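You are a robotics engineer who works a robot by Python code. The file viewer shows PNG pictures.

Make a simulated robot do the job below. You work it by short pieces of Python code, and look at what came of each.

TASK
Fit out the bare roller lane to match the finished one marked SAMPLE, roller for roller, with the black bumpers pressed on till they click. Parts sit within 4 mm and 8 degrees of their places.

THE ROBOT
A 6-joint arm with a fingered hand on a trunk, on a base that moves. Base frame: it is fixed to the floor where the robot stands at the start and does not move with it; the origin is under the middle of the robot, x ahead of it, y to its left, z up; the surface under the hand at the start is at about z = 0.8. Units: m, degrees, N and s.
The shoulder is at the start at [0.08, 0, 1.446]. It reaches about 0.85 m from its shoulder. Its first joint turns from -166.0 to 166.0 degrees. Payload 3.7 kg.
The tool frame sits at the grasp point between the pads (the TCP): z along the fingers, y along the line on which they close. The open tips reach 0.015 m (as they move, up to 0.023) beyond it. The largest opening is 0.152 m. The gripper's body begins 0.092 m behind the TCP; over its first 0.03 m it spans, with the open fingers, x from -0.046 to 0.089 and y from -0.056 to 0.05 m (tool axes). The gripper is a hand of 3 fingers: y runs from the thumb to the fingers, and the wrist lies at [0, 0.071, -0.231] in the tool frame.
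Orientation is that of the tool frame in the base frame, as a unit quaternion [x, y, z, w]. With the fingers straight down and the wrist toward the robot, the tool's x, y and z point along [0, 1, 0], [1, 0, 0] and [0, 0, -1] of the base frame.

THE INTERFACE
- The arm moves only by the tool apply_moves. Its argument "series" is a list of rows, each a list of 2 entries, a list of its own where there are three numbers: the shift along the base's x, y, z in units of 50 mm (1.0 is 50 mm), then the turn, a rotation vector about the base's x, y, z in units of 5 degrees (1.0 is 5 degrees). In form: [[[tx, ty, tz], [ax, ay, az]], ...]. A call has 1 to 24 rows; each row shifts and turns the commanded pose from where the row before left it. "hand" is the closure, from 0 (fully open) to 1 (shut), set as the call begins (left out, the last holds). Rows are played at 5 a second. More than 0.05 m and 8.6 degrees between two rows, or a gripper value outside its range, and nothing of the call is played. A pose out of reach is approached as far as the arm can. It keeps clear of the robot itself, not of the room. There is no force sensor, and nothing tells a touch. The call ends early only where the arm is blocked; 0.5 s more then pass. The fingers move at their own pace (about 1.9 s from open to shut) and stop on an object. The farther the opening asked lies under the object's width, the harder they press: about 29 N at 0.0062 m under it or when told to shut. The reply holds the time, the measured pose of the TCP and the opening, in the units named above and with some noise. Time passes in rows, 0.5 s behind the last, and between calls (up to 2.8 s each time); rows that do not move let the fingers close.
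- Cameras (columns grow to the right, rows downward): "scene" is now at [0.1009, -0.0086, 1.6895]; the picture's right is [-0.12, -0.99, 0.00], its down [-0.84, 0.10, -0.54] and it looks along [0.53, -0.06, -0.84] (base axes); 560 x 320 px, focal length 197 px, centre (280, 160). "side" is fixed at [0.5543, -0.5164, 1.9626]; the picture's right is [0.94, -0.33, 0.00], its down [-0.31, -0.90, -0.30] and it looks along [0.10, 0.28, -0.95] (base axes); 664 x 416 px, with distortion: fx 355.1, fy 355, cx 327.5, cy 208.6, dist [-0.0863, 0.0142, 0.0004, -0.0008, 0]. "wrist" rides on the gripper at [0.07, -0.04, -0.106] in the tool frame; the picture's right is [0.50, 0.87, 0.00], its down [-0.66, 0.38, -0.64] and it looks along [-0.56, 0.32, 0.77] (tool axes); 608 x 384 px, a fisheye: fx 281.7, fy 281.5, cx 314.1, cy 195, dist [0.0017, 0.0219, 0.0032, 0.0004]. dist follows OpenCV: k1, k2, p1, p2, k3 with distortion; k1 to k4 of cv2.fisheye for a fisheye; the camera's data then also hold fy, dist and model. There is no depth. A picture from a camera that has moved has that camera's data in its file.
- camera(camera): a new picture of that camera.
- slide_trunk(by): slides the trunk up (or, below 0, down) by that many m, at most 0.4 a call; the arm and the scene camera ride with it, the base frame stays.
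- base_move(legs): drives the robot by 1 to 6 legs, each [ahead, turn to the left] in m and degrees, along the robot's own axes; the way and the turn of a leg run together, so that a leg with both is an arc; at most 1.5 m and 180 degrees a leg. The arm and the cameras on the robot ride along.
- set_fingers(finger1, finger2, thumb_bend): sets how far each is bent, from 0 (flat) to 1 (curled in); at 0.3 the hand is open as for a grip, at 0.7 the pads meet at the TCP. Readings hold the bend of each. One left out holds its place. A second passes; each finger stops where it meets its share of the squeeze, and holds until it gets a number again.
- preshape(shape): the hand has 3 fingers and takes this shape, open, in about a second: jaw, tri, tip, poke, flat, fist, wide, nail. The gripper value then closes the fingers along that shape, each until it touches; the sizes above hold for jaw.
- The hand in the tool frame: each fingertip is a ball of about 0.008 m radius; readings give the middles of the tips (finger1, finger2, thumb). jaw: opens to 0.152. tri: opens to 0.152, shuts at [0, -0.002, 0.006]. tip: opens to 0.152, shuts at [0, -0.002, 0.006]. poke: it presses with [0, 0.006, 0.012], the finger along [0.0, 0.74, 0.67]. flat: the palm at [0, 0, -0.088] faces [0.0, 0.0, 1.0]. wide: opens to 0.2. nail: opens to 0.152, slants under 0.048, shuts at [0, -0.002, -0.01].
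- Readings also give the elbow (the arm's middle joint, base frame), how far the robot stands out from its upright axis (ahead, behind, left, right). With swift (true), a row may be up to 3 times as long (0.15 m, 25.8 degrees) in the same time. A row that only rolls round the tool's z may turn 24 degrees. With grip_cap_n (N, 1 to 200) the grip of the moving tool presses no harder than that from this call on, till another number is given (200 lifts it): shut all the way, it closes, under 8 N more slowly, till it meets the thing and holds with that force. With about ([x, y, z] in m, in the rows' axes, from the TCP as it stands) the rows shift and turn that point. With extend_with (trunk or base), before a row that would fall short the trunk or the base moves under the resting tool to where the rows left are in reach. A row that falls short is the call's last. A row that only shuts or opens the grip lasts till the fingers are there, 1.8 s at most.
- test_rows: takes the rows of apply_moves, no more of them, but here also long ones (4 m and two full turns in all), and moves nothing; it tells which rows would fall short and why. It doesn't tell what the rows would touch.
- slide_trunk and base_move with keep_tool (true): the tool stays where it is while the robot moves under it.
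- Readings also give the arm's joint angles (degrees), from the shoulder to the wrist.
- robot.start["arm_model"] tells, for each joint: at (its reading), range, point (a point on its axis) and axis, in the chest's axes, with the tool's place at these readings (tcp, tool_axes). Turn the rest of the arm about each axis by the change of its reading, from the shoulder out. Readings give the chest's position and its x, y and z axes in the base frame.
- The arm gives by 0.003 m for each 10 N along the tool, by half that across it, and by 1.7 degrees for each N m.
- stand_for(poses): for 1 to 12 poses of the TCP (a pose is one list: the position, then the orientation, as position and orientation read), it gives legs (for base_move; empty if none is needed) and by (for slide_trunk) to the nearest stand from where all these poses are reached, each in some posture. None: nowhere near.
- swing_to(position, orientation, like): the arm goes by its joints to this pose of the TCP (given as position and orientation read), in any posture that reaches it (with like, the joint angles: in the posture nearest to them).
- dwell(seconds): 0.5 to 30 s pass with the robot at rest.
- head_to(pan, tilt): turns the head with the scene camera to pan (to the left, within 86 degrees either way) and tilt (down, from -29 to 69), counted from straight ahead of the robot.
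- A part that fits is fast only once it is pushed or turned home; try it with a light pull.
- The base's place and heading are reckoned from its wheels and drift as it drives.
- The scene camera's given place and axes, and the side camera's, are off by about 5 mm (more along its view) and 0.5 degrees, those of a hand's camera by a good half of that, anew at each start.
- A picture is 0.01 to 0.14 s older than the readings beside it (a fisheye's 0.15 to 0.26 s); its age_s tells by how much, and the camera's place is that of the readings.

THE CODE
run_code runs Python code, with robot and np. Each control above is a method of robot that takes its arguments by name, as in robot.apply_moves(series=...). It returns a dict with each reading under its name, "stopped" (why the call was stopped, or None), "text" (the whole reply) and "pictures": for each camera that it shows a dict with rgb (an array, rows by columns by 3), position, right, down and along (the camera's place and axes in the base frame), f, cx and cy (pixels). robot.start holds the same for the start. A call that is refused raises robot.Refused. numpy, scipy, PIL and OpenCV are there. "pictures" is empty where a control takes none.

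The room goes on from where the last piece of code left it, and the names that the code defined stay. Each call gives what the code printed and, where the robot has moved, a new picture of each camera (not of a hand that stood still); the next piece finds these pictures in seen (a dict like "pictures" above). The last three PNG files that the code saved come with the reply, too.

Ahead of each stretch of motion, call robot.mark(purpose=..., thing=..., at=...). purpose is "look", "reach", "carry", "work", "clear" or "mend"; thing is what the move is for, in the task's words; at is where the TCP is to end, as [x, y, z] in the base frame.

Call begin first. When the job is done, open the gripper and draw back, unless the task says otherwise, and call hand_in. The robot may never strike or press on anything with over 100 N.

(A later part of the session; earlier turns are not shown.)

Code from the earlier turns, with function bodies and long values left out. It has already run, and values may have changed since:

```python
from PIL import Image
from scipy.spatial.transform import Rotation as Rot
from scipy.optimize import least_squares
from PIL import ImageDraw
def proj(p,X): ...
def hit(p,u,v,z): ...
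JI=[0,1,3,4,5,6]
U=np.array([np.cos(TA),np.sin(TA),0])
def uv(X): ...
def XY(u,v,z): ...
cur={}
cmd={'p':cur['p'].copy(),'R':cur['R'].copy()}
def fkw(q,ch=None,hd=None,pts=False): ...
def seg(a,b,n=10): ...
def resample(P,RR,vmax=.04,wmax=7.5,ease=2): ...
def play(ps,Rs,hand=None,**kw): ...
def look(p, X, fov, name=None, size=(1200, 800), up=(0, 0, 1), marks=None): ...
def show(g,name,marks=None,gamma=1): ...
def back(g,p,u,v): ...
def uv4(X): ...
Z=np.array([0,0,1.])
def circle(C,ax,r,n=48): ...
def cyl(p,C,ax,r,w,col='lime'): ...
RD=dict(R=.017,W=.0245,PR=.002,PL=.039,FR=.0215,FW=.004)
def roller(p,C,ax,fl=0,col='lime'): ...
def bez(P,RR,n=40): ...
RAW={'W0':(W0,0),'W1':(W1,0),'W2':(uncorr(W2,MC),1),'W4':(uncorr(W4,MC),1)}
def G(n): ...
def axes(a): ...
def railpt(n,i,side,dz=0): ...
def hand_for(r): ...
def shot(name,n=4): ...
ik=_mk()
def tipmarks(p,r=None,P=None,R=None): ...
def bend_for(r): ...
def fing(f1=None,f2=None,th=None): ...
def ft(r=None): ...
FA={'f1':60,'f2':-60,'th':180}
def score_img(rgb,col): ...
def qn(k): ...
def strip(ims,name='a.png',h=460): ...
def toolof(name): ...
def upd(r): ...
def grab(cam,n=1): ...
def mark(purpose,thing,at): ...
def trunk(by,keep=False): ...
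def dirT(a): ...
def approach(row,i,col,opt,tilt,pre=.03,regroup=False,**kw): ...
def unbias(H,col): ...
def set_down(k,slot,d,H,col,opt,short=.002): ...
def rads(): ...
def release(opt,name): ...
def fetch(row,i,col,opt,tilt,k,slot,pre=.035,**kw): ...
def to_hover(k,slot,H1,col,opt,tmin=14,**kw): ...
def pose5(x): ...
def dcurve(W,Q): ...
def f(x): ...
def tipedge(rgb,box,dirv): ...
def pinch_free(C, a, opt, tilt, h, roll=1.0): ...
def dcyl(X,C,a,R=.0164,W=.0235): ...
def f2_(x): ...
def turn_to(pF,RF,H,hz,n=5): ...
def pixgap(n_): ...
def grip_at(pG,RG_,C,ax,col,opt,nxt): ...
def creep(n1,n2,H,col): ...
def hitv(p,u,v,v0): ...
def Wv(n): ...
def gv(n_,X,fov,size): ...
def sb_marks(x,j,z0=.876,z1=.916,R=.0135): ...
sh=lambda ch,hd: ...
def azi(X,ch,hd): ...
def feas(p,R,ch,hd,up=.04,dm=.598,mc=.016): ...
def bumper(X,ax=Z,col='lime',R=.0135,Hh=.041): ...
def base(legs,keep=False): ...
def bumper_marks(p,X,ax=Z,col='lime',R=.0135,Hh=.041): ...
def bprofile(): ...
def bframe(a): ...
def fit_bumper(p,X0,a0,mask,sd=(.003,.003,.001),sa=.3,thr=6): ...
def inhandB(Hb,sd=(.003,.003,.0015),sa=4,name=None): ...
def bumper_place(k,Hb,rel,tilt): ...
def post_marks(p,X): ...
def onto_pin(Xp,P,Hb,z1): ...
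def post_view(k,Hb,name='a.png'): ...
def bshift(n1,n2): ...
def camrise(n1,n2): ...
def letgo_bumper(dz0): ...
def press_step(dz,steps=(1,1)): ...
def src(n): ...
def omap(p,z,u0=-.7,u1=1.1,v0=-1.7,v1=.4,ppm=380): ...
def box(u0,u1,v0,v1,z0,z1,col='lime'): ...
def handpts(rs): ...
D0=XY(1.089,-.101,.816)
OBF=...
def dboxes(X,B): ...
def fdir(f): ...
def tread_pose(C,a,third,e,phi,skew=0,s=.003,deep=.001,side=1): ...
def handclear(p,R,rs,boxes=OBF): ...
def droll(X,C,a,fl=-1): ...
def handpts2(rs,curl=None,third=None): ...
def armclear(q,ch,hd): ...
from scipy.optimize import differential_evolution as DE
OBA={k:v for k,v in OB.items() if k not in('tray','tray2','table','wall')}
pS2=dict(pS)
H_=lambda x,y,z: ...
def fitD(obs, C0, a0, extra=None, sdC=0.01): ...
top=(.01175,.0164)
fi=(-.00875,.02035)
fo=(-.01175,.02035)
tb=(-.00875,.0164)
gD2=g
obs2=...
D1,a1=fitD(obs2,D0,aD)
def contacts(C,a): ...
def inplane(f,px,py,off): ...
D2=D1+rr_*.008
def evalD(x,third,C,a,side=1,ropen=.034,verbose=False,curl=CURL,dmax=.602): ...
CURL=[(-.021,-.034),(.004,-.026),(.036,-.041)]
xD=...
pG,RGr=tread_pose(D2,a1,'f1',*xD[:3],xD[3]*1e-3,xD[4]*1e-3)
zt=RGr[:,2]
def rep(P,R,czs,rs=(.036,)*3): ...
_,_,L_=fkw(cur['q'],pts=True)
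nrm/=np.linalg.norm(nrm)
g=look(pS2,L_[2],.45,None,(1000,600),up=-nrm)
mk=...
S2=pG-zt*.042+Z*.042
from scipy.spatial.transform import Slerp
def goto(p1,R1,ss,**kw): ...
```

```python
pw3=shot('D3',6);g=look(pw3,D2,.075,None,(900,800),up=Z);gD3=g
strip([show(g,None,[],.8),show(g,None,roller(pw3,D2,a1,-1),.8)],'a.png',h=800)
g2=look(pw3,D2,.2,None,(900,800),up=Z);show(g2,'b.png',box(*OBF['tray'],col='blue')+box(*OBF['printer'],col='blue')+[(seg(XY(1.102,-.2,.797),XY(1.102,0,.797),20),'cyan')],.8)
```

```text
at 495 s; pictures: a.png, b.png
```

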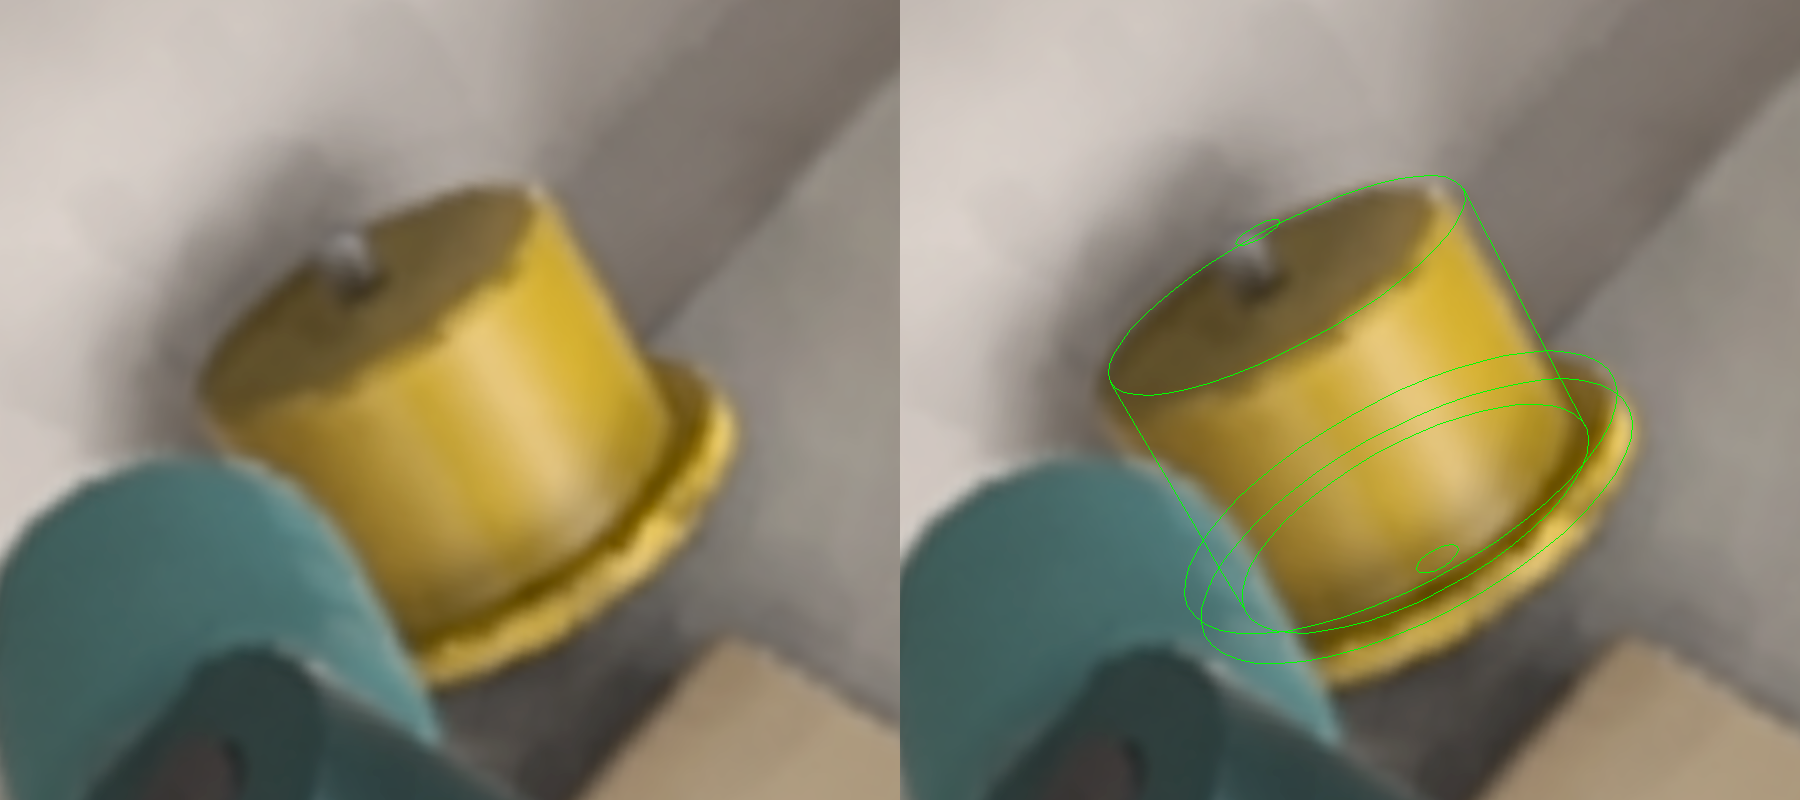

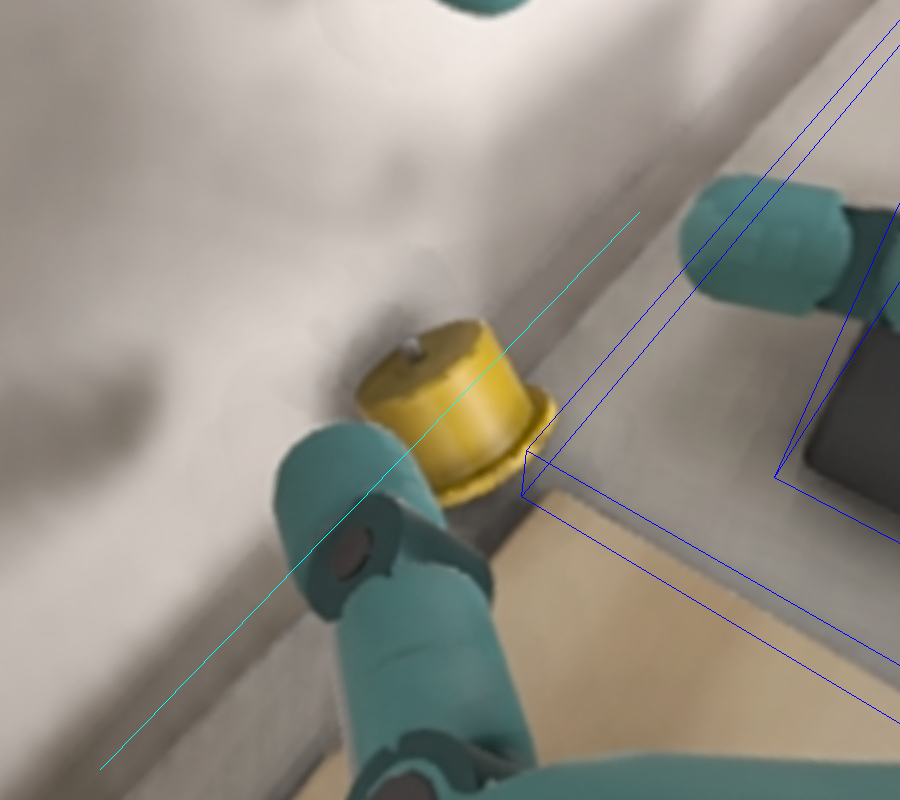

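```python
H_=lambda x,y,z:uv4(hit(pw3,*back(g2,pw3,x,y),z))
print('tray corner',H_(560,490,.807),'right edge',H_(895,690,.807),'back edge',H_(492,563,.807),H_(295,797,.807))
print('table edge',H_(540,375,.797),H_(680,222,.797),H_(870,5,.797),H_(160,775,.797),'printer',H_(803,462,.797))
obs3=[(g,top,198,392),(g,top,538,192),(g,top,440,338),(g,top,420,203),(g,top,255,302),(g,top,300,400),(g,top,510,275),(g,top,490,184),(g,('pt',.0155),343,250),(g,('pt',.01175),357,283),(g,'side',600,282),(g,'side',645,358),(g,'side',222,445),(g,fo,738,430),(g,fo,450,688),(g,fo,600,612),(g,fo,690,528),(g,fi,700,372),(g,tb,600,545),(g,tb,480,615)]
D3,a3=fitD(obs2+obs3,D2,a1);contacts(D3,a3)
def edgecon(C,a,ue=1.091):
    dn=Z-a*a[2];dn/=np.linalg.norm(dn);F=C-a*.01175;t=(F[2]-.797)/dn[2];return [((F-dn*t)@U-ue)/.0003]
D4,a4=fitD(obs2+obs3,D2,a1,edgecon);contacts(D4,a4)
strip([show(g,None,roller(pw3,D3,a3,-1),.8),show(g,None,roller(pw3,D4,a4,-1),.8)],'a.png',h=800)
```

```text
tray corner [ 1.0648 -0.0966  0.807 ] right edge [ 0.992  -0.0959  0.807 ] back edge [ 1.0662 -0.0735  0.807 ] [ 1.067  -0.0164  0.807 ]
table edge [ 1.0904 -0.1293  0.797 ] [ 1.0904 -0.2031  0.797 ] [ 1.0929 -0.359   0.797 ] [ 1.0925 -0.006   0.797 ] printer [ 1.027  -0.1432  0.797 ]
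C [ 1.0916 -0.0932  0.8194] axis el 51.4 az -3.3 res [ 4.5  1.1  0.4  2.6  0.7  2.1  2.5  1.8 -0.8  4.1  0.9  4.4  0.8  2.1
  4.8  1.6  0.2  0.   0.8  1.5  1.1  4.3  1.9  0.3  1.   0.1  0.1  1.
  1.7  0.2  3.5  1.4  2.9  2.1  0.3  1.8  2.2  1.   0.9  2.7  2.4  2.6
 -0.3  0.6  0.7]
wall u 1.1118; flange face meets table level at u 1.1009, 21.2 mm from the axle
C [ 1.0955 -0.0988  0.8116] axis el 50.6 az 0.7 res [ 0.9  1.   3.1  4.6  3.4  6.1  3.8  3.5  0.1  6.7  2.   6.3  2.1  2.4
  1.7  3.   2.1  2.6  0.   0.2  3.4  2.1  0.5  1.5  4.5  3.   0.1  0.
  2.2  2.2  4.1  2.9  0.9  1.3  3.2  1.3  5.2  4.4  3.1  3.4  5.2  4.7
 -0.   0.  -0.1 12.4]
wall u 1.1156; flange face meets table level at u 1.0947, 8.6 mm from the axle
at 495 s; pictures: a.png
```

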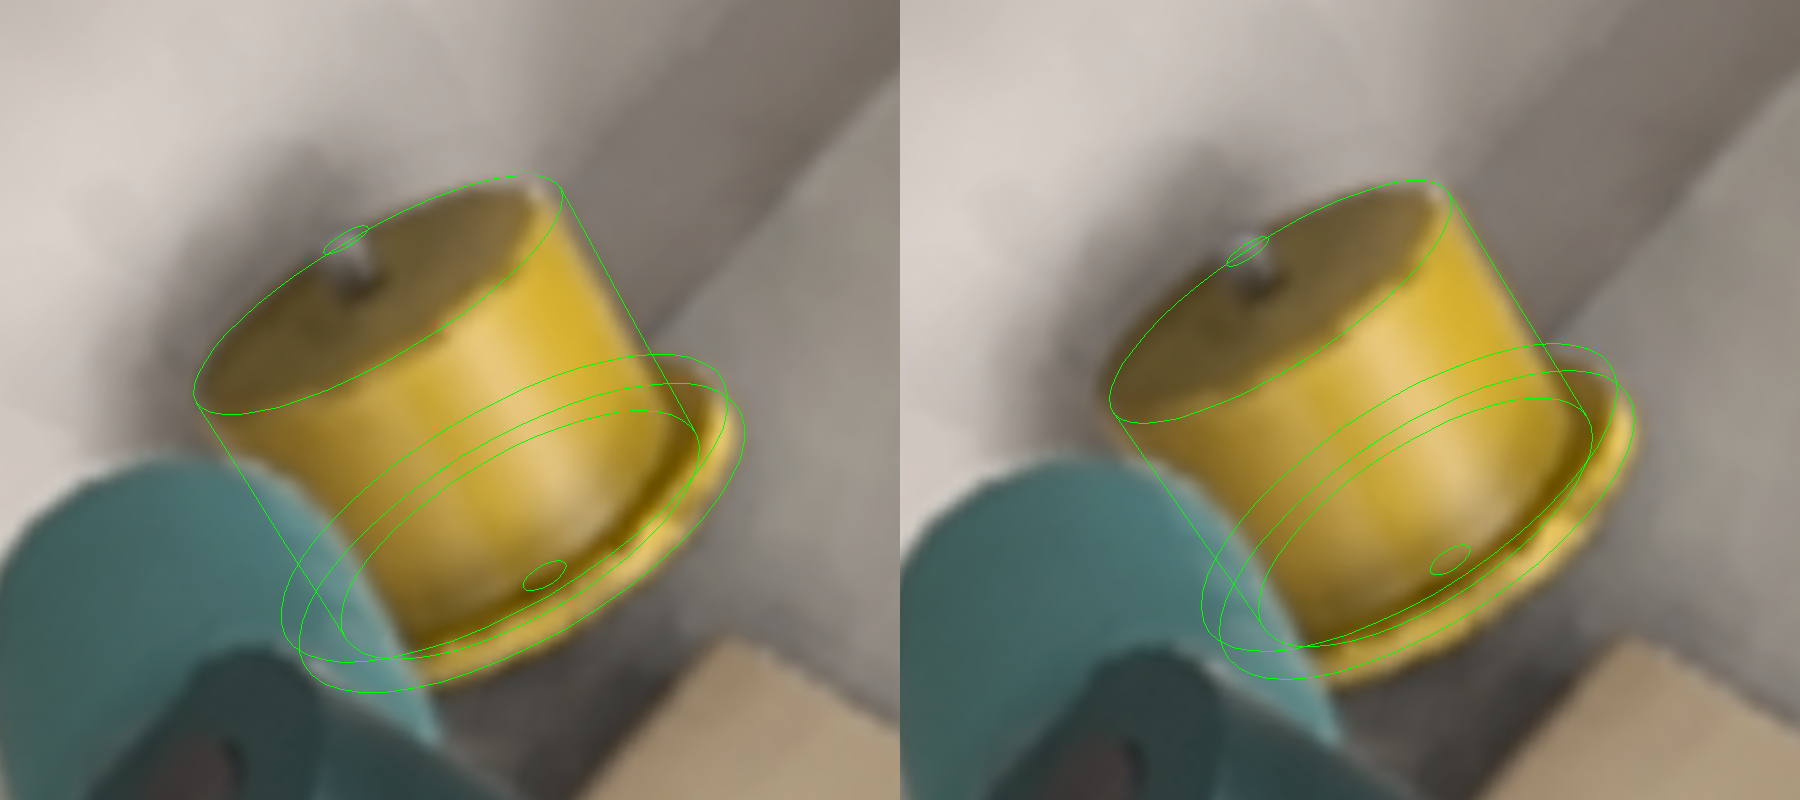

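```python
D5=XY(1.0952,-.0985,.812);a5=dirT(-2)*np.cos(np.radians(51))+Z*np.sin(np.radians(51));contacts(D5,a5)
OBF.update(table=(.498,1.091,-.63,.5,.7,.797),wall=(1.1152,1.3,-2,2,0,3),tray=(.733,1.066,-.0965,.39,.79,.808),printer=(.92,1.028,-.262,-.141,.79,.874));OBA.update(OBF)
for cz in(100,102):
    r=DE(evalD,[(15,40),(-35,-5),(-6,6),(0,5),(0,2),(cz,cz+.01)],args=('f1',D5,a5,1,.034,False,CURL,.603),popsize=12,maxiter=30,seed=1,polish=False);evalD(r.x,'f1',D5,a5,1,verbose=True,curl=CURL,dmax=.603)
    if cz==100: xD=r.x
pG,RGr=tread_pose(D5,a5,'f1',*xD[:3],xD[3]*1e-3,xD[4]*1e-3);zt=RGr[:,2];print(uv4(pG),[uv4(pG+RGr@(fdir(f)*.0282+Z*.006)) for f in('th','f2')])
ft()
```

```text
wall u 1.1153; flange face meets table level at u 1.0951, 9.3 mm from the axle
f1 1 [ 25.7 -18.    6.    5.    0.1 100. ] m 0.6 {'table': (8.6, 'th'), 'wall': (1.9, 'th'), 'tray': (0.6, 'th'), 'printer': (0.7, 'f2')} third-roller 8.6 arm 0.030 sample d 0.604 [  8.  76.  25.  30. -61.  42.]
f1 1 [ 2.51e+01 -1.75e+01  6.00e+00  5.00e+00  1.00e-01  1.02e+02] m 0.3 {'table': (8.5, 'th'), 'wall': (2.0, 'th'), 'tray': (0.3, 'th'), 'printer': (0.3, 'f2')} third-roller 8.4 arm 0.037 sample d 0.604 [  8.  74.  25.  31. -59.  39.]
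[ 1.0994 -0.0979  0.8311] [array([ 1.1052, -0.0752,  0.8142]), array([ 1.0916, -0.122 ,  0.8175])]
t 494.5 r [36.4 36.9 47.9] z [5.9 7.4 5.1] bend [0.56, 0.55, 0.5] stopped None
at 495 s; pictures: none, as the robot has not moved
```

```python
OBF['tray']=(.733,1.066,-.0965,.39,.79,.807);OBA.update(OBF)
CURL1=[(-.021,-.046),(-.002,-.034),(.032,-.041)]
for third,side in(('f1',1),('f2',-1),('th',1)):
  for dm in(.601,.604):
    r=DE(evalD,[(15,65),(-40,5),(-8,8),(0,6),(-.5,2),(97,104)],args=(third,D5,a5,side,.033,False,CURL,dm),popsize=12,maxiter=30,seed=2,polish=False);evalD(r.x,third,D5,a5,side,.033,verbose=True,curl=CURL,dmax=dm)
```

```text
f1 1 [ 25.7 -19.3   7.5   4.   -0.5  98.1] m 2.0 {'table': (8.9, 'th'), 'wall': (2.2, 'th'), 'tray': (2.0, 'th'), 'printer': (2.1, 'f2')} third-roller 8.9 arm 0.014 sample d 0.601 [  8.  76.  29.  28. -64.  46.]
f1 1 [ 27.  -19.9   7.8   3.1  -0.5  99. ] m 2.5 {'table': (8.5, 'th'), 'wall': (2.5, 'th'), 'tray': (2.5, 'th'), 'printer': (2.5, 'f2')} third-roller 8.6 arm 0.026 sample d 0.604 [  8.  77.  25.  28. -62.  46.]
f2 -1 [ 49.1 -16.4   6.9   5.8  -0.4  97.6] m -0.3 {'table': (10.0, 'f2'), 'wall': (-0.3, 'th'), 'tray': (-0.0, 'f2'), 'printer': (14.1, 'f1')} third-roller 4.7 arm 0.019 sample d 0.603 [  9.  77.  28.  40. -48.  99.]
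f2 -1 [ 49.7 -13.1   7.1   5.6  -0.4  97.5] m 0.5 {'table': (10.6, 'f2'), 'wall': (0.5, 'th'), 'tray': (0.6, 'f2'), 'printer': (12.5, 'f1')} third-roller 4.8 arm 0.027 sample d 0.605 [ 10.  79.  23.  44. -48.  95.]
th 1 [ 43.6 -11.6  -7.8   3.8  -0.2 104. ] m 3.4 {'table': (4.7, 'f2'), 'wall': (3.4, 'th'), 'tray': (3.6, 'f2'), 'printer': (3.5, 'f1')} third-roller 8.1 arm 0.006 sample d 0.598 [  6.  66.  33.  14. -14. 156.]
th 1 [ 43.3 -20.9   5.    2.7  -0.2 103.8] m 3.8 {'table': (8.4, 'f2'), 'wall': (3.8, 'th'), 'tray': (12.0, 'f2'), 'printer': (4.0, 'f1')} third-roller 7.5 arm 0.006 sample d 0.603 [   2.   69.   26.  -60.  -17. -126.]
at 495 s; pictures: none, as the robot has not moved
```

```python
xD=np.array([26.5,-19.6,7.6,3.5,-.3,99.5]);evalD(xD,'f1',D5,a5,1,.033,verbose=True,curl=CURL,dmax=.603)
pG,RGr=tread_pose(D5,a5,'f1',*xD[:3],xD[3]*1e-3,xD[4]*1e-3);zt=RGr[:,2]
mark('mend','yellow roller at the wall',pG)
fing(.92,bend_for(.033),bend_for(.034))
trunk(.995-cur['ch'][2],True);ft();print(cur['r']['fingertips'],cur['r']['elbow'])
```

```text
f1 1 [ 26.5 -19.6   7.6   3.5  -0.3  99.5] m 1.9 {'table': (8.6, 'th'), 'wall': (2.3, 'th'), 'tray': (2.2, 'th'), 'printer': (2.3, 'f2')} third-roller 8.6 arm 0.025 sample d 0.604 [  8.  76.  26.  28. -62.  45.]
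t 495.9 r [ 5.9 34.8 35.5] z [-13.2   5.4   5.8] bend [0.81, 0.56, 0.56] stopped None
t 499.7 [ 1.0622 -0.0847  0.8919] [ 1.0628 -0.085   0.8918] [ 0.21848066 -0.04709767  0.9945    ] [  6.9  69.6  55.6  23.5 -81.5  58.4]
t 499.7 r [19.9 34.8 25. ] z [-31.1   5.4  -1.4] bend [0.92, 0.56, 0.57] stopped None
[[-0.0173, -0.0099, -0.0311], [-0.0303, 0.0172, 0.0054], [0.0, -0.025, -0.0014]] [0.6168, -0.1532, 0.9076]
at 500 s; pictures: scene, wrist, side
```

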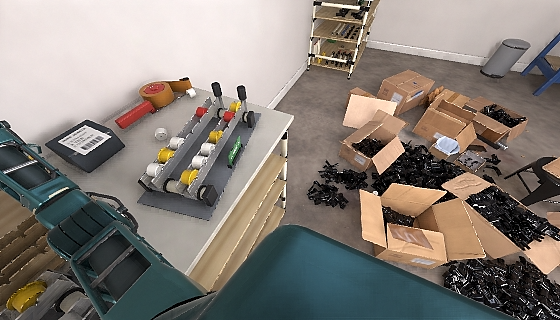

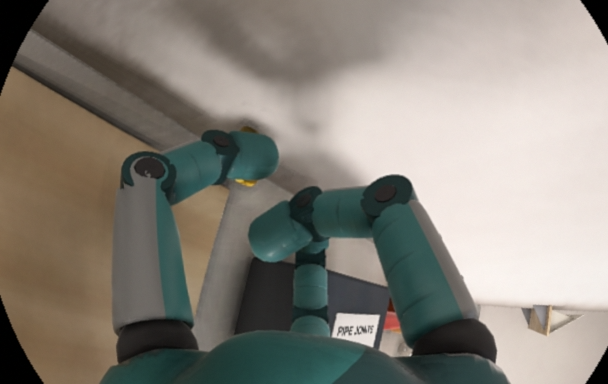

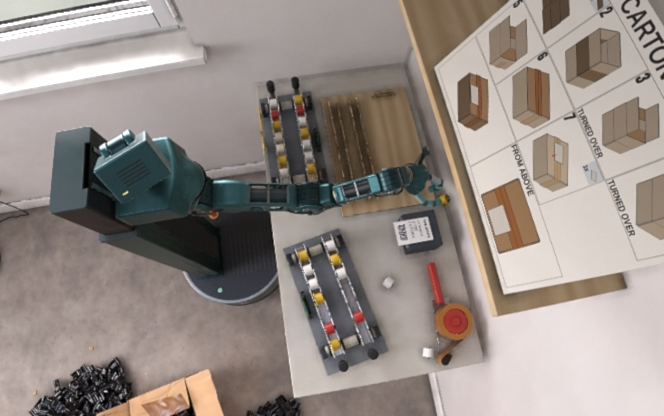

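```python
CURL=[(-.020,-.031),(.005,-.025),(.037,-.041)]
def hook_pts(rt,rf):
    X,rad,tag=handpts2([.03,rf,rt+.0093],CURL,'f1');i=np.where(tag=='th')[0];X[i[:6]]=seg(fdir('th')*rt-Z*.0013,X[i[5]],6);return X,rad,tag
def hook_pose(x,C,a):
    e,phi,roll,s,deep,rt=x;rt*=1e-3;Lp=np.sqrt(.0488**2-.0073**2);rf=-rt/2+np.sqrt(Lp**2-.75*rt**2)
    _,R=tread_pose(C,a,'f1',e,phi,roll);T=fdir('th')*rt-Z*.0013;F=fdir('f2')*rf+Z*.006;l=R@(F-T)/.0488
    w=np.cross(l,a);w/=np.linalg.norm(w);w*=np.sign(w@R[:,2]);M=C+a*s*1e-3+w*deep*1e-3
    return M-R@(T+F)/2,R,rt,rf,np.degrees(np.arcsin(l@a))
def evalH(x,C,a,verbose=False,op=.0045,dmax=.603,smax=7):
    p_,R_,rt,rf,sk=hook_pose(x,C,a);X,rad,tag=hook_pts(rt+op,rf+op);XW=p_+X@R_.T;D=dboxes(XW,list(OBF.values()))-rad[:,None];k=tag=='f1'
    dr=(droll(XW[k],C,a)-rad[k]).min();q,d=ik(p_,R_,cur['ch'],cur['hd'])
    if q is None: return 50+d*1000
    X2,_,_=hook_pts(rt,rf);XW2=p_+X2@R_.T;lk=np.r_[np.where(tag=='th')[0][3:],np.where(tag=='f2')[0][3:]];dl=(droll(XW2[lk],C,a)-rad[lk]).min()
    tips=[np.where(tag==f)[0][0] for f in('th','f2')];ax=(XW2[tips]-C)@a
    ac,an=armclear(q,cur['ch'],cur['hd']);big=np.isin(tag,['palm','wrist','cam'])
    m=min(D[~big].min(),D[big].min()-.003,dr+.001,dl+.002,ac,(dmax-d)*2+.003,(smax-abs(sk))*.002+.003,.011-ax.max(),ax.min()+.004)
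    if verbose: print(np.round(x,1),'rf %.1f skew %.1f'%(rf*1e3,sk),'ax',(ax*1e3).round(1),'m %.1f'%(m*1e3),{n:(round(float(D[:,j].min()*1e3),1),str(tag[D[:,j].argmin()])) for j,n in enumerate(OBF) if D[:,j].min()<.02},'f1-roller %.1f links %.1f'%(dr*1e3,dl*1e3),'arm %.3f'%ac,an,'d %.3f'%d,q[JI].round())
    return -m*1e3
for sd_ in(1,2):
    r=DE(evalH,[(15,40),(-35,0),(-20,25),(0,6),(-.5,2),(14,32)],args=(D5,a5),popsize=14,maxiter=45,seed=sd_,polish=False);evalH(r.x,D5,a5,True)
xH=r.x
```

```text
[ 26.2 -20.   13.2   4.9  -0.5  31.9] rf 23.6 skew -6.3 ax [7.5 2.2] m 3.5 {'table': (8.6, 'f2'), 'wall': (4.3, 'th'), 'tray': (3.5, 'th'), 'printer': (3.5, 'f2')} f1-roller 3.6 links 1.5 arm 0.023 sample d 0.603 [  8.  75.  28.  31. -59.  48.]
[ 26.4 -20.4  13.3   4.8  -0.5  32. ] rf 23.6 skew -6.4 ax [7.5 2. ] m 3.5 {'table': (8.6, 'f2'), 'wall': (4.2, 'th'), 'tray': (3.5, 'th'), 'printer': (3.8, 'f2')} f1-roller 3.7 links 1.5 arm 0.023 sample d 0.603 [  8.  75.  27.  30. -59.  48.]
at 500 s; pictures: none, as the robot has not moved
```

```python
pG,RGr,rt,rf,sk=hook_pose(xH,D5,a5);zt=RGr[:,2];lP=RGr@(fdir('f2')*rf+Z*.006-fdir('th')*rt+Z*.0013);lP/=np.linalg.norm(lP)
out=-U*.6+Z*.8;out-=lP*(out@lP);out/=np.linalg.norm(out);print(uv(out),uv(lP))
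def hookrep(P,R,rt,rf,C=None,a=None):
    C=D5 if C is None else C;a=a5 if a is None else a
    X,rad,tag=hook_pts(rt,rf);XW=P+X@R.T;D=dboxes(XW,list(OBF.values()))-rad[:,None];dr=droll(XW,C,a)-rad;q,d=ik(P,R,cur['ch'],cur['hd'])
    print(uv(P),{n:(round(float(D[:,j].min()*1e3),1),str(tag[D[:,j].argmin()])) for j,n in enumerate(OBF) if D[:,j].min()<.015},{f:round(float(dr[tag==f].min()*1e3),1) for f in FA},round(d,3),round(armclear(q,cur['ch'],cur['hd'])[0],3))
S3=pG+out*.018
ps,Rs=resample(*bez([cmd['p'],S3+out*.015,S3],[cmd['R'],RGr,RGr]),vmax=.016,wmax=3)
for P_,R_ in list(zip(ps,Rs))+[(pG+out*s,RGr) for s in(.012,.006,0)]: hookrep(P_,R_,rt+.005,rf+.005)
```

```text
[-0.583  0.104  0.806] [-0.195 -0.981 -0.014]
[ 1.065 -0.086  0.888] {} {'f1': 74.5, 'f2': 47.7, 'th': 52.7} 0.568 -0.002
[ 1.069 -0.09   0.879] {'printer': (13.8, 'f2')} {'f1': 63.7, 'f2': 38.3, 'th': 42.6} 0.572 -0.001
[ 1.075 -0.095  0.868] {'printer': (9.7, 'f2')} {'f1': 50.0, 'f2': 27.4, 'th': 30.1} 0.577 0.002
[ 1.082 -0.099  0.856] {'printer': (6.2, 'f2')} {'f1': 36.4, 'f2': 18.0, 'th': 18.5} 0.583 0.004
[ 1.087 -0.101  0.847] {'printer': (3.9, 'f2')} {'f1': 25.5, 'f2': 11.4, 'th': 10.8} 0.589 0.008
[ 1.09  -0.102  0.844] {'wall': (14.6, 'th'), 'printer': (3.3, 'f2')} {'f1': 21.4, 'f2': 9.2, 'th': 8.6} 0.592 0.009
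[ 1.093 -0.102  0.839] {'wall': (11.1, 'th'), 'tray': (12.2, 'th'), 'printer': (2.7, 'f2')} {'f1': 15.5, 'f2': 6.4, 'th': 6.2} 0.595 0.012
[ 1.097 -0.103  0.834] {'table': (13.2, 'f2'), 'wall': (7.6, 'th'), 'tray': (8.2, 'th'), 'printer': (2.7, 'f2')} {'f1': 9.6, 'f2': 4.0, 'th': 4.8} 0.599 0.017
[ 1.1   -0.104  0.829] {'table': (8.3, 'f2'), 'wall': (4.1, 'th'), 'tray': (3.4, 'th'), 'printer': (3.5, 'f2')} {'f1': 3.7, 'f2': 1.9, 'th': 4.5} 0.603 0.023
at 500 s; pictures: none, as the robot has not moved
```

```python
fing(.96,bend_for(rf+.0055),bend_for(rt+.0093+.005));print(cur['r']['fingertips'])
play(ps+ps[-1:],Rs+Rs[-1:]);ft();print(cur['r']['fingertips'])
pw4=shot('D4',6);g=look(pw4,D5,.11,None,(800,760),up=Z);gD4=g
strip([show(g,None,[],.8),show(g,None,roller(pw4,D5,a5,-1)+tipmarks(pw4,None,*toolof('D4'))+box(*OBF['tray'],col='blue'),.8)],'a.png',h=760)
```

```text
t 500.5 r [20.5 31.8 38.7] z [-38.7   5.8   0. ] bend [0.96, 0.58, 0.42] stopped None
[[-0.0174, -0.0108, -0.0387], [-0.0274, 0.0161, 0.0058], [0.0004, -0.0387, 0.0]]
t 502.4 err [0.5 0.9 0.3] [-0.05  0.21 -0.38] q [  8.4  71.2  39.1  28.  -66.2  53.1] chest [ 0.21837761 -0.04659829  0.9946    ] bend [0.96, 0.59, 0.42] open 0.0367
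t 502.4 r [20.5 30.  38.7] z [-38.7   5.1   0. ] bend [0.96, 0.59, 0.42] stopped None
[[-0.0174, -0.0108, -0.0387], [-0.026, 0.015, 0.0051], [0.0004, -0.0387, 0.0]]
at 502 s; pictures: scene, wrist, side, a.png
```

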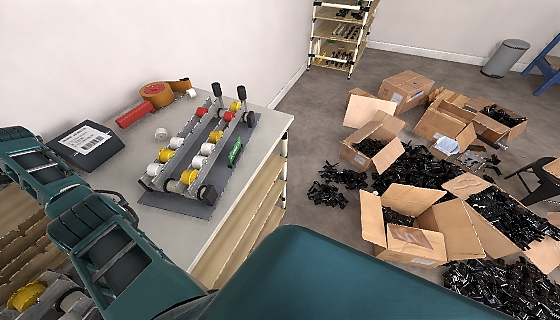

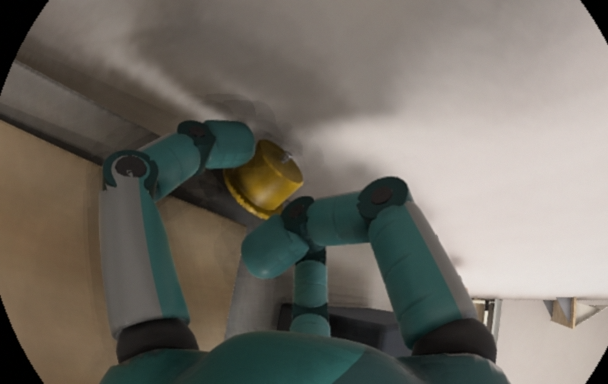

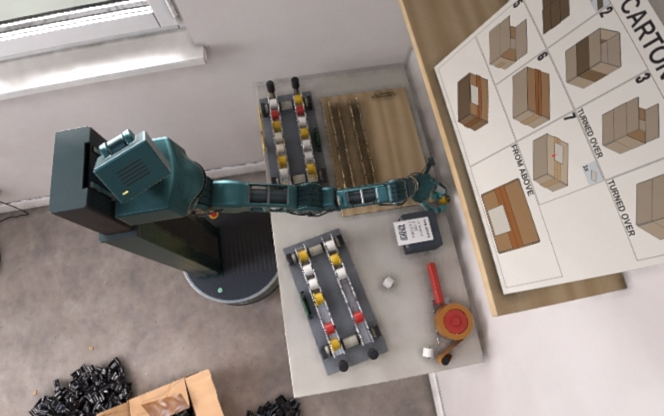

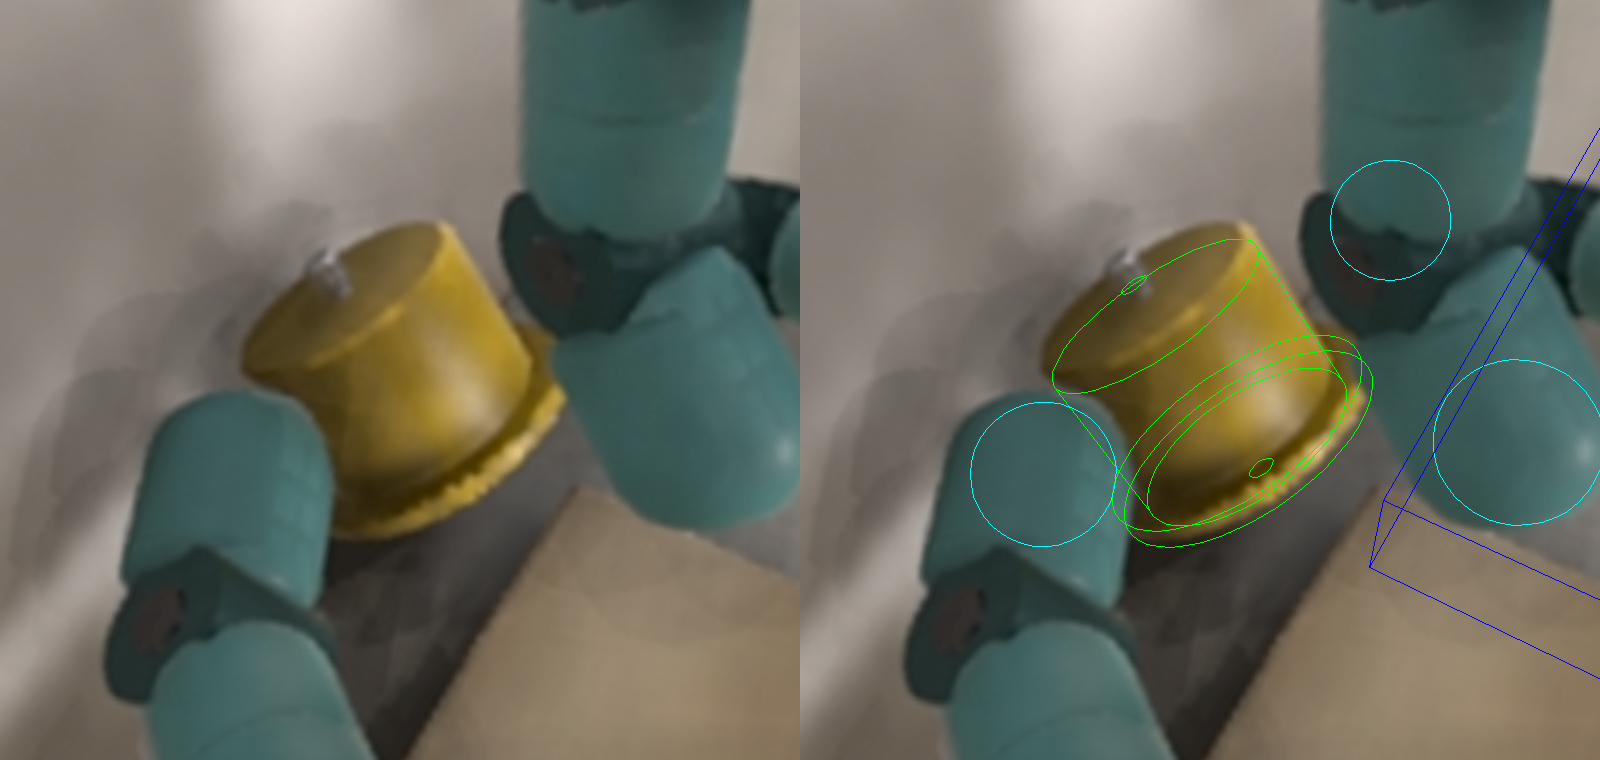

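```python
g=gD4
obs4=[(g,top,242,365),(g,top,443,228),(g,top,400,312),(g,top,380,236),(g,top,275,303),(g,top,310,366),(g,top,415,222),(g,('pt',.0155),325,270),(g,('pt',.01175),341,291),(g,'side',490,292),(g,'side',522,345),(g,fo,567,400),(g,fo,380,540),(g,fo,480,497),(g,fo,535,445),(g,tb,500,428),(g,tb,420,482)]
g2_=look(Wv('D2'),D0,.16,None,(900,760),up=Z);tc=[(g2_,505*760/700,447*760/700),(g2,560,490),(g,579,486)]
views=[gD2,gD3,gD4]
def jointfit(zc=None):
    def dl(w,q):
        A_,B_=w[:-1],w[1:];t=np.clip(((q-A_)*(B_-A_)).sum(1)/((B_-A_)**2).sum(1),0,1);E=A_+(B_-A_)*t[:,None]-q;n=np.linalg.norm(E,axis=1);i=n.argmin();t_=(B_-A_)[i];return n[i]*np.sign(t_[0]*E[i,1]-t_[1]*E[i,0])
    def un(x): return D5+x[:3],dirT(-2+x[4])*np.cos(np.radians(51+x[3]))+Z*np.sin(np.radians(51+x[3])),XY(1.066,-.0965,.807)+x[5:8],x[8:17].reshape(3,3),x[17:20]
    def f(x):
        C,a,T,off,sz=un(x);o=[]
        for i,ob in enumerate((obs2,obs3,obs4)):
            for g,k,px,py in ob:
                q=np.array([px,py],float);s=np.linalg.norm(C-g['position'])/g['f']/.0004;Ci=C+off[i]
                if k=='side': o.append(min((dl(proj(g,l),q) for l,_ in cyl(g,Ci,a,RD['R']+sz[0],RD['W'])[2:]),key=abs)*s)
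                elif k[0]=='pt': o+=list((proj(g,Ci+a*k[1])-q)*s)
                else: o.append(dl(proj(g,circle(Ci+a*k[0]*(1+sz[2]/.01175),a,k[1]+(sz[0] if k[1]<.018 else sz[1]),120)),q)*s)
            g,px,py=tc[i];o+=list((proj(g,T+off[i])-[px,py])*np.linalg.norm(T-g['position'])/g['f']/.0003)
        return np.r_[o,off.ravel()/.001,(T[2]-.807)/.001,sz/.0005,x[:3]/.01]
    r=least_squares(f,np.zeros(20),x_scale=[1e-3]*3+[1,1]+[1e-3]*15,diff_step=None);C,a,T,off,sz=un(r.x)
    print(uv4(C),r.x[3:5].round(1),uv4(T),(off*1e3).round(1),(sz*1e3).round(2),'rms',np.sqrt(np.mean(r.fun**2)).round(2));return C+off[2],a
D6,a6=jointfit();contacts(D6,a6);print(uv4(D6),uv4(toolof('D4')[0]),uv4(cur['p']),uv4(cmd['p']))
show(g,'a.png',roller(pw4,D6,a6,-1),.8)
```

```text
[ 1.0909 -0.0913  0.8229] [ 1.7 -0.3] [ 1.0657 -0.0973  0.8073] [[-0.9 -0.4  0.2]
 [-0.8  1.5  0.4]
 [ 1.7 -1.2 -0.4]] [-0.97 -0.64 -0.32] rms 0.94
wall u 1.1129; flange face meets table level at u 1.1068, 26.6 mm from the axle
[ 1.0928 -0.0922  0.8225] [ 1.0917 -0.1009  0.8445] [ 1.09   -0.1008  0.8442] [ 1.0897 -0.1018  0.8439]
at 502 s; pictures: a.png
```

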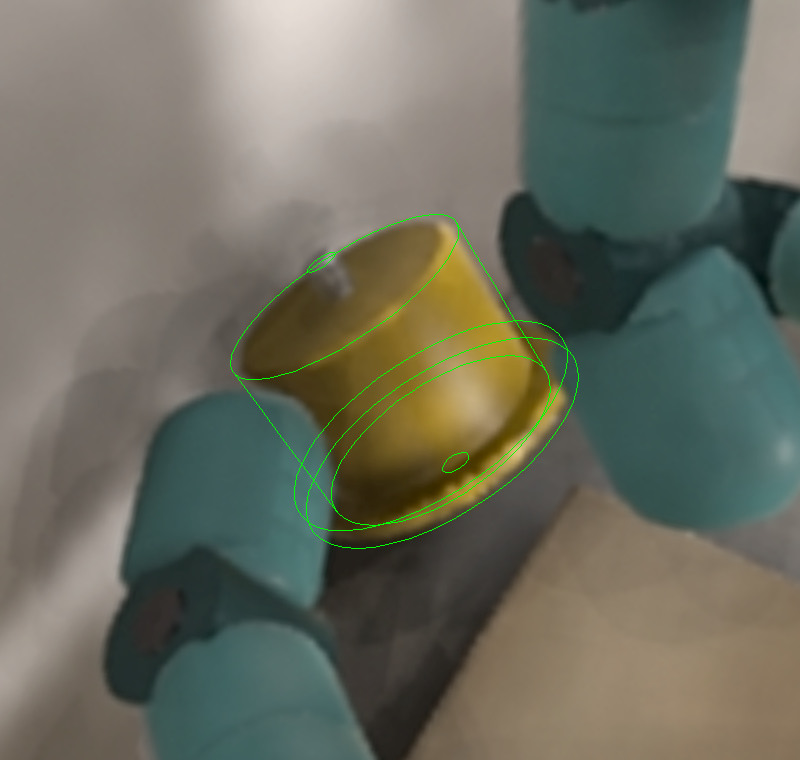

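```python
Tc=XY(1.066,-.0968,.807);pinX=D5+a5*.015;ims=[];GV={}
for n in('D2','D3','D4'):
    p_=Wv(n);print(n,uv4(p_['position']),uv((pinX-p_['position'])/np.linalg.norm(pinX-p_['position'])))
    ga=look(p_,pinX+np.array([0,0,0.]),.03,None,(400,400),up=Z);gb=look(p_,Tc,.03,None,(400,400),up=Z);GV[n]=(ga,gb)
    def st(g): x=g['rgb'].astype(float);lo,hi=np.percentile(x,1),np.percentile(x,99.7);return np.clip((x-lo)/(hi-lo)*255,0,255).astype(np.uint8)
    ims.append(np.vstack([st(ga),st(gb)]))
im=Image.fromarray(np.hstack(ims));d_=ImageDraw.Draw(im)
for i in range(3):
    for j in range(2): d_.line([i*400+195,j*400+200,i*400+205,j*400+200],fill='red');d_.line([i*400+200,j*400+195,i*400+200,j*400+205],fill='red')
im.save('a.png')
```

```text
D2 [1.0019 0.0162 0.9841] [ 0.462 -0.517 -0.721]
D3 [1.0153 0.0087 0.973 ] [ 0.436 -0.526 -0.73 ]
D4 [ 1.0438 -0.0109  0.9323] [ 0.399 -0.577 -0.713]
at 502 s; pictures: a.png
```

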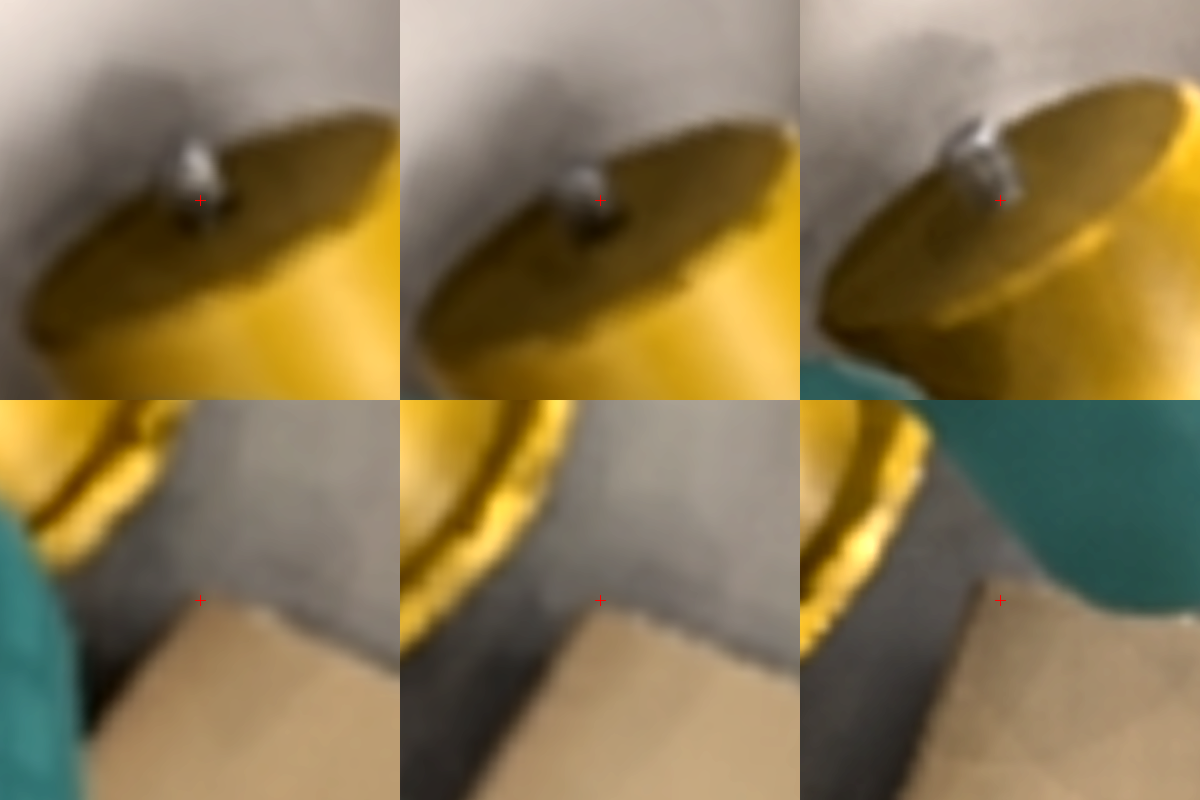

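```python
cands=[]
for n in list(RAW)[-75:-4]:
    p_=Wv(n)
    for k,s in((-1,1),(-1,4),(-1,7),(1,6)):
        C=railpt(qn(k),s-4,0,-.0063);w=proj(p_,C);dd=np.linalg.norm(C-p_['position'])
        if 180<w[0]<440 and 30<w[1]<300 and dd<.19:
            x,y=np.round(w).astype(int);f=(score_img(p_['rgb'][y-22:y+23,x-22:x+23],'Y')>35).sum()*dd**2/282**2*1e6
            cands.append((round(f),n,k,s,round(dd,3)))
cands.sort(reverse=True);print(cands[:12]);ims=[]
for f,n,k,s,dd in cands[:12:3]:
    p_=Wv(n);C=railpt(qn(k),s-4,0,-.0063);Nn=axes(G(qn(k))[3])[1];g_=look(p_,C,.07,None,(450,450),up=Z);ims.append(show(g_,None,roller(p_,C,Nn,k),.8))
strip(ims,'a.png',h=450)
```

```text
[(622, 'W106', -1, 1, np.float64(0.181)), (622, 'W105', -1, 1, np.float64(0.181)), (544, 'W107', -1, 1, np.float64(0.159)), (527, 'W109', -1, 1, np.float64(0.158)), (517, 'W137', 1, 6, np.float64(0.156)), (516, 'W136', 1, 6, np.float64(0.156)), (504, 'W108', -1, 1, np.float64(0.159)), (462, 'W100', -1, 1, np.float64(0.154)), (457, 'W101', -1, 1, np.float64(0.154)), (395, 'W135', 1, 6, np.float64(0.156)), (202, 'W134', 1, 6, np.float64(0.187)), (202, 'W133', 1, 6, np.float64(0.187))]
at 502 s; pictures: a.png
```

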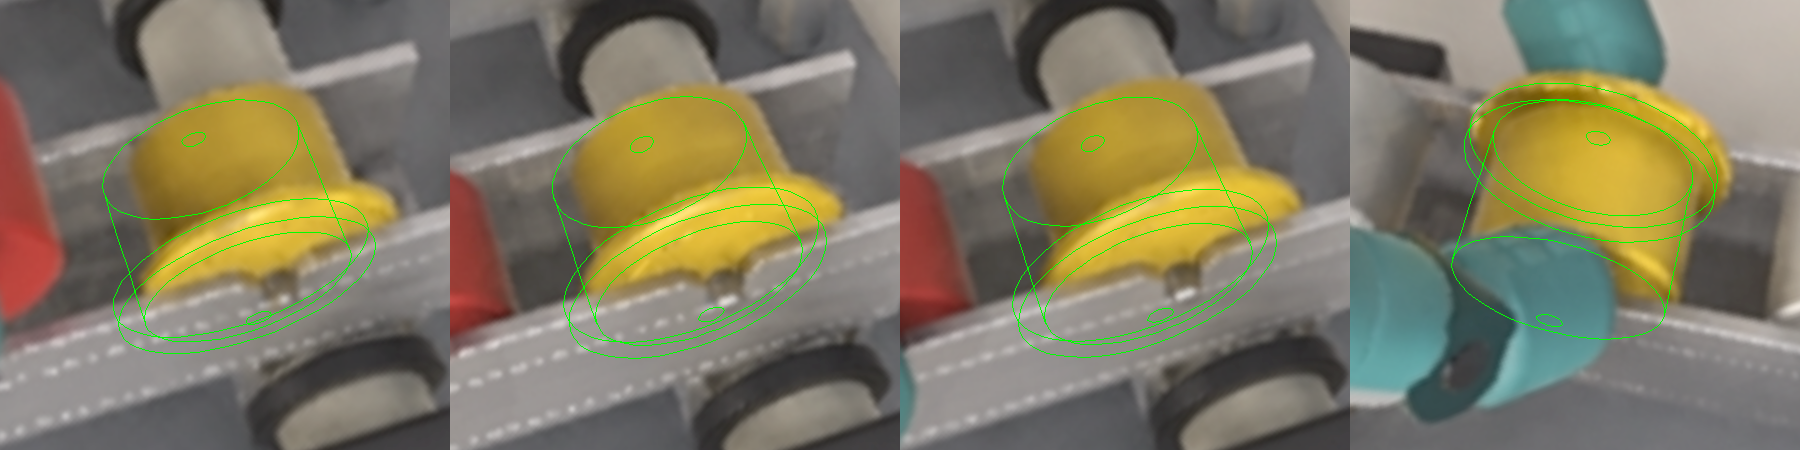

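```python
r4=(D6-pw4['position']);D7=pw4['position']+r4*(.8145-pw4['position'][2])/r4[2];a7=a6
off=(toolof('D4')[0]-cmd['p']);print(uv4(D7),uv4(off));D7c=D7-off*.75;print('in command frame',uv4(D7c))
evalH(xH,D7c,a7,True)
pG,RGr,rt,rf,sk=hook_pose(xH,D7c,a7);print(uv4(pG-cmd['p']))
for s in(.3,.6,1): hookrep(cmd['p']+(pG-cmd['p'])*s,RGr,.0385,.030,D7c,a7)
```

```text
[ 1.0963 -0.0981  0.8145] [0.002  0.0009 0.0006]
in command frame [ 1.0948 -0.0988  0.814 ]
[ 26.4 -20.4  13.3   4.8  -0.5  32. ] rf 23.6 skew -6.7 ax [7.6 1.9] m 3.4 {'table': (10.4, 'f2'), 'wall': (4.5, 'th'), 'tray': (6.1, 'th'), 'printer': (3.4, 'f2')} f1-roller 4.1 links 1.6 arm 0.022 sample d 0.602 [  8.  75.  28.  31. -60.  49.]
[ 0.0099 -0.0023 -0.0124]
[ 1.093 -0.103  0.84 ] {'wall': (11.2, 'th'), 'tray': (13.4, 'th'), 'printer': (2.4, 'f2')} {'f1': 15.3, 'f2': 6.0, 'th': 7.7} 0.595 0.012
[ 1.096 -0.103  0.836] {'table': (14.4, 'f2'), 'wall': (8.3, 'th'), 'tray': (10.7, 'th'), 'printer': (1.9, 'f2')} {'f1': 10.5, 'f2': 4.2, 'th': 6.5} 0.598 0.015
[ 1.1   -0.104  0.831] {'table': (9.5, 'f2'), 'wall': (4.3, 'th'), 'tray': (5.9, 'th'), 'printer': (2.2, 'f2')} {'f1': 4.1, 'f2': 2.5, 'th': 6.0} 0.602 0.022
at 502 s; pictures: none, as the robot has not moved
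```

```python
goto(pG,RGr,[.15,.42,.7,.9,1,1]);ft();print(cur['r']['fingertips'])
pw5=shot('D5',6);off5=toolof('D5')[0]-cmd['p'];print(uv4(off5));Cv=D7c+off5*.75
g=look(pw5,Cv,.11,None,(800,760),up=Z);gD5=g
strip([show(g,None,[],.7),show(g,None,roller(pw5,Cv,a7,-1)+tipmarks(pw5,None,*toolof('D5'))+box(*OBF['tray'],col='blue'),.7)],'a.png',h=760)
```

```text
t 504.1 err [3.3 1.2 0.6] [-0.15  0.14 -0.05] q [  8.5  75.6  26.6  30.5 -58.9  48.5] chest [ 0.21977453 -0.04608976  0.9957    ] bend [0.96, 0.54, 0.48] open 0.0333
t 504.1 r [20.5 37.2 37.2] z [-38.7   8.6  -4.2] bend [0.96, 0.54, 0.48] stopped None
[[-0.0174, -0.0108, -0.0387], [-0.0323, 0.0185, 0.0086], [-0.0001, -0.0372, -0.0042]]
[0.0032 0.0012 0.0008]
at 504 s; pictures: scene, wrist, side, a.png
```

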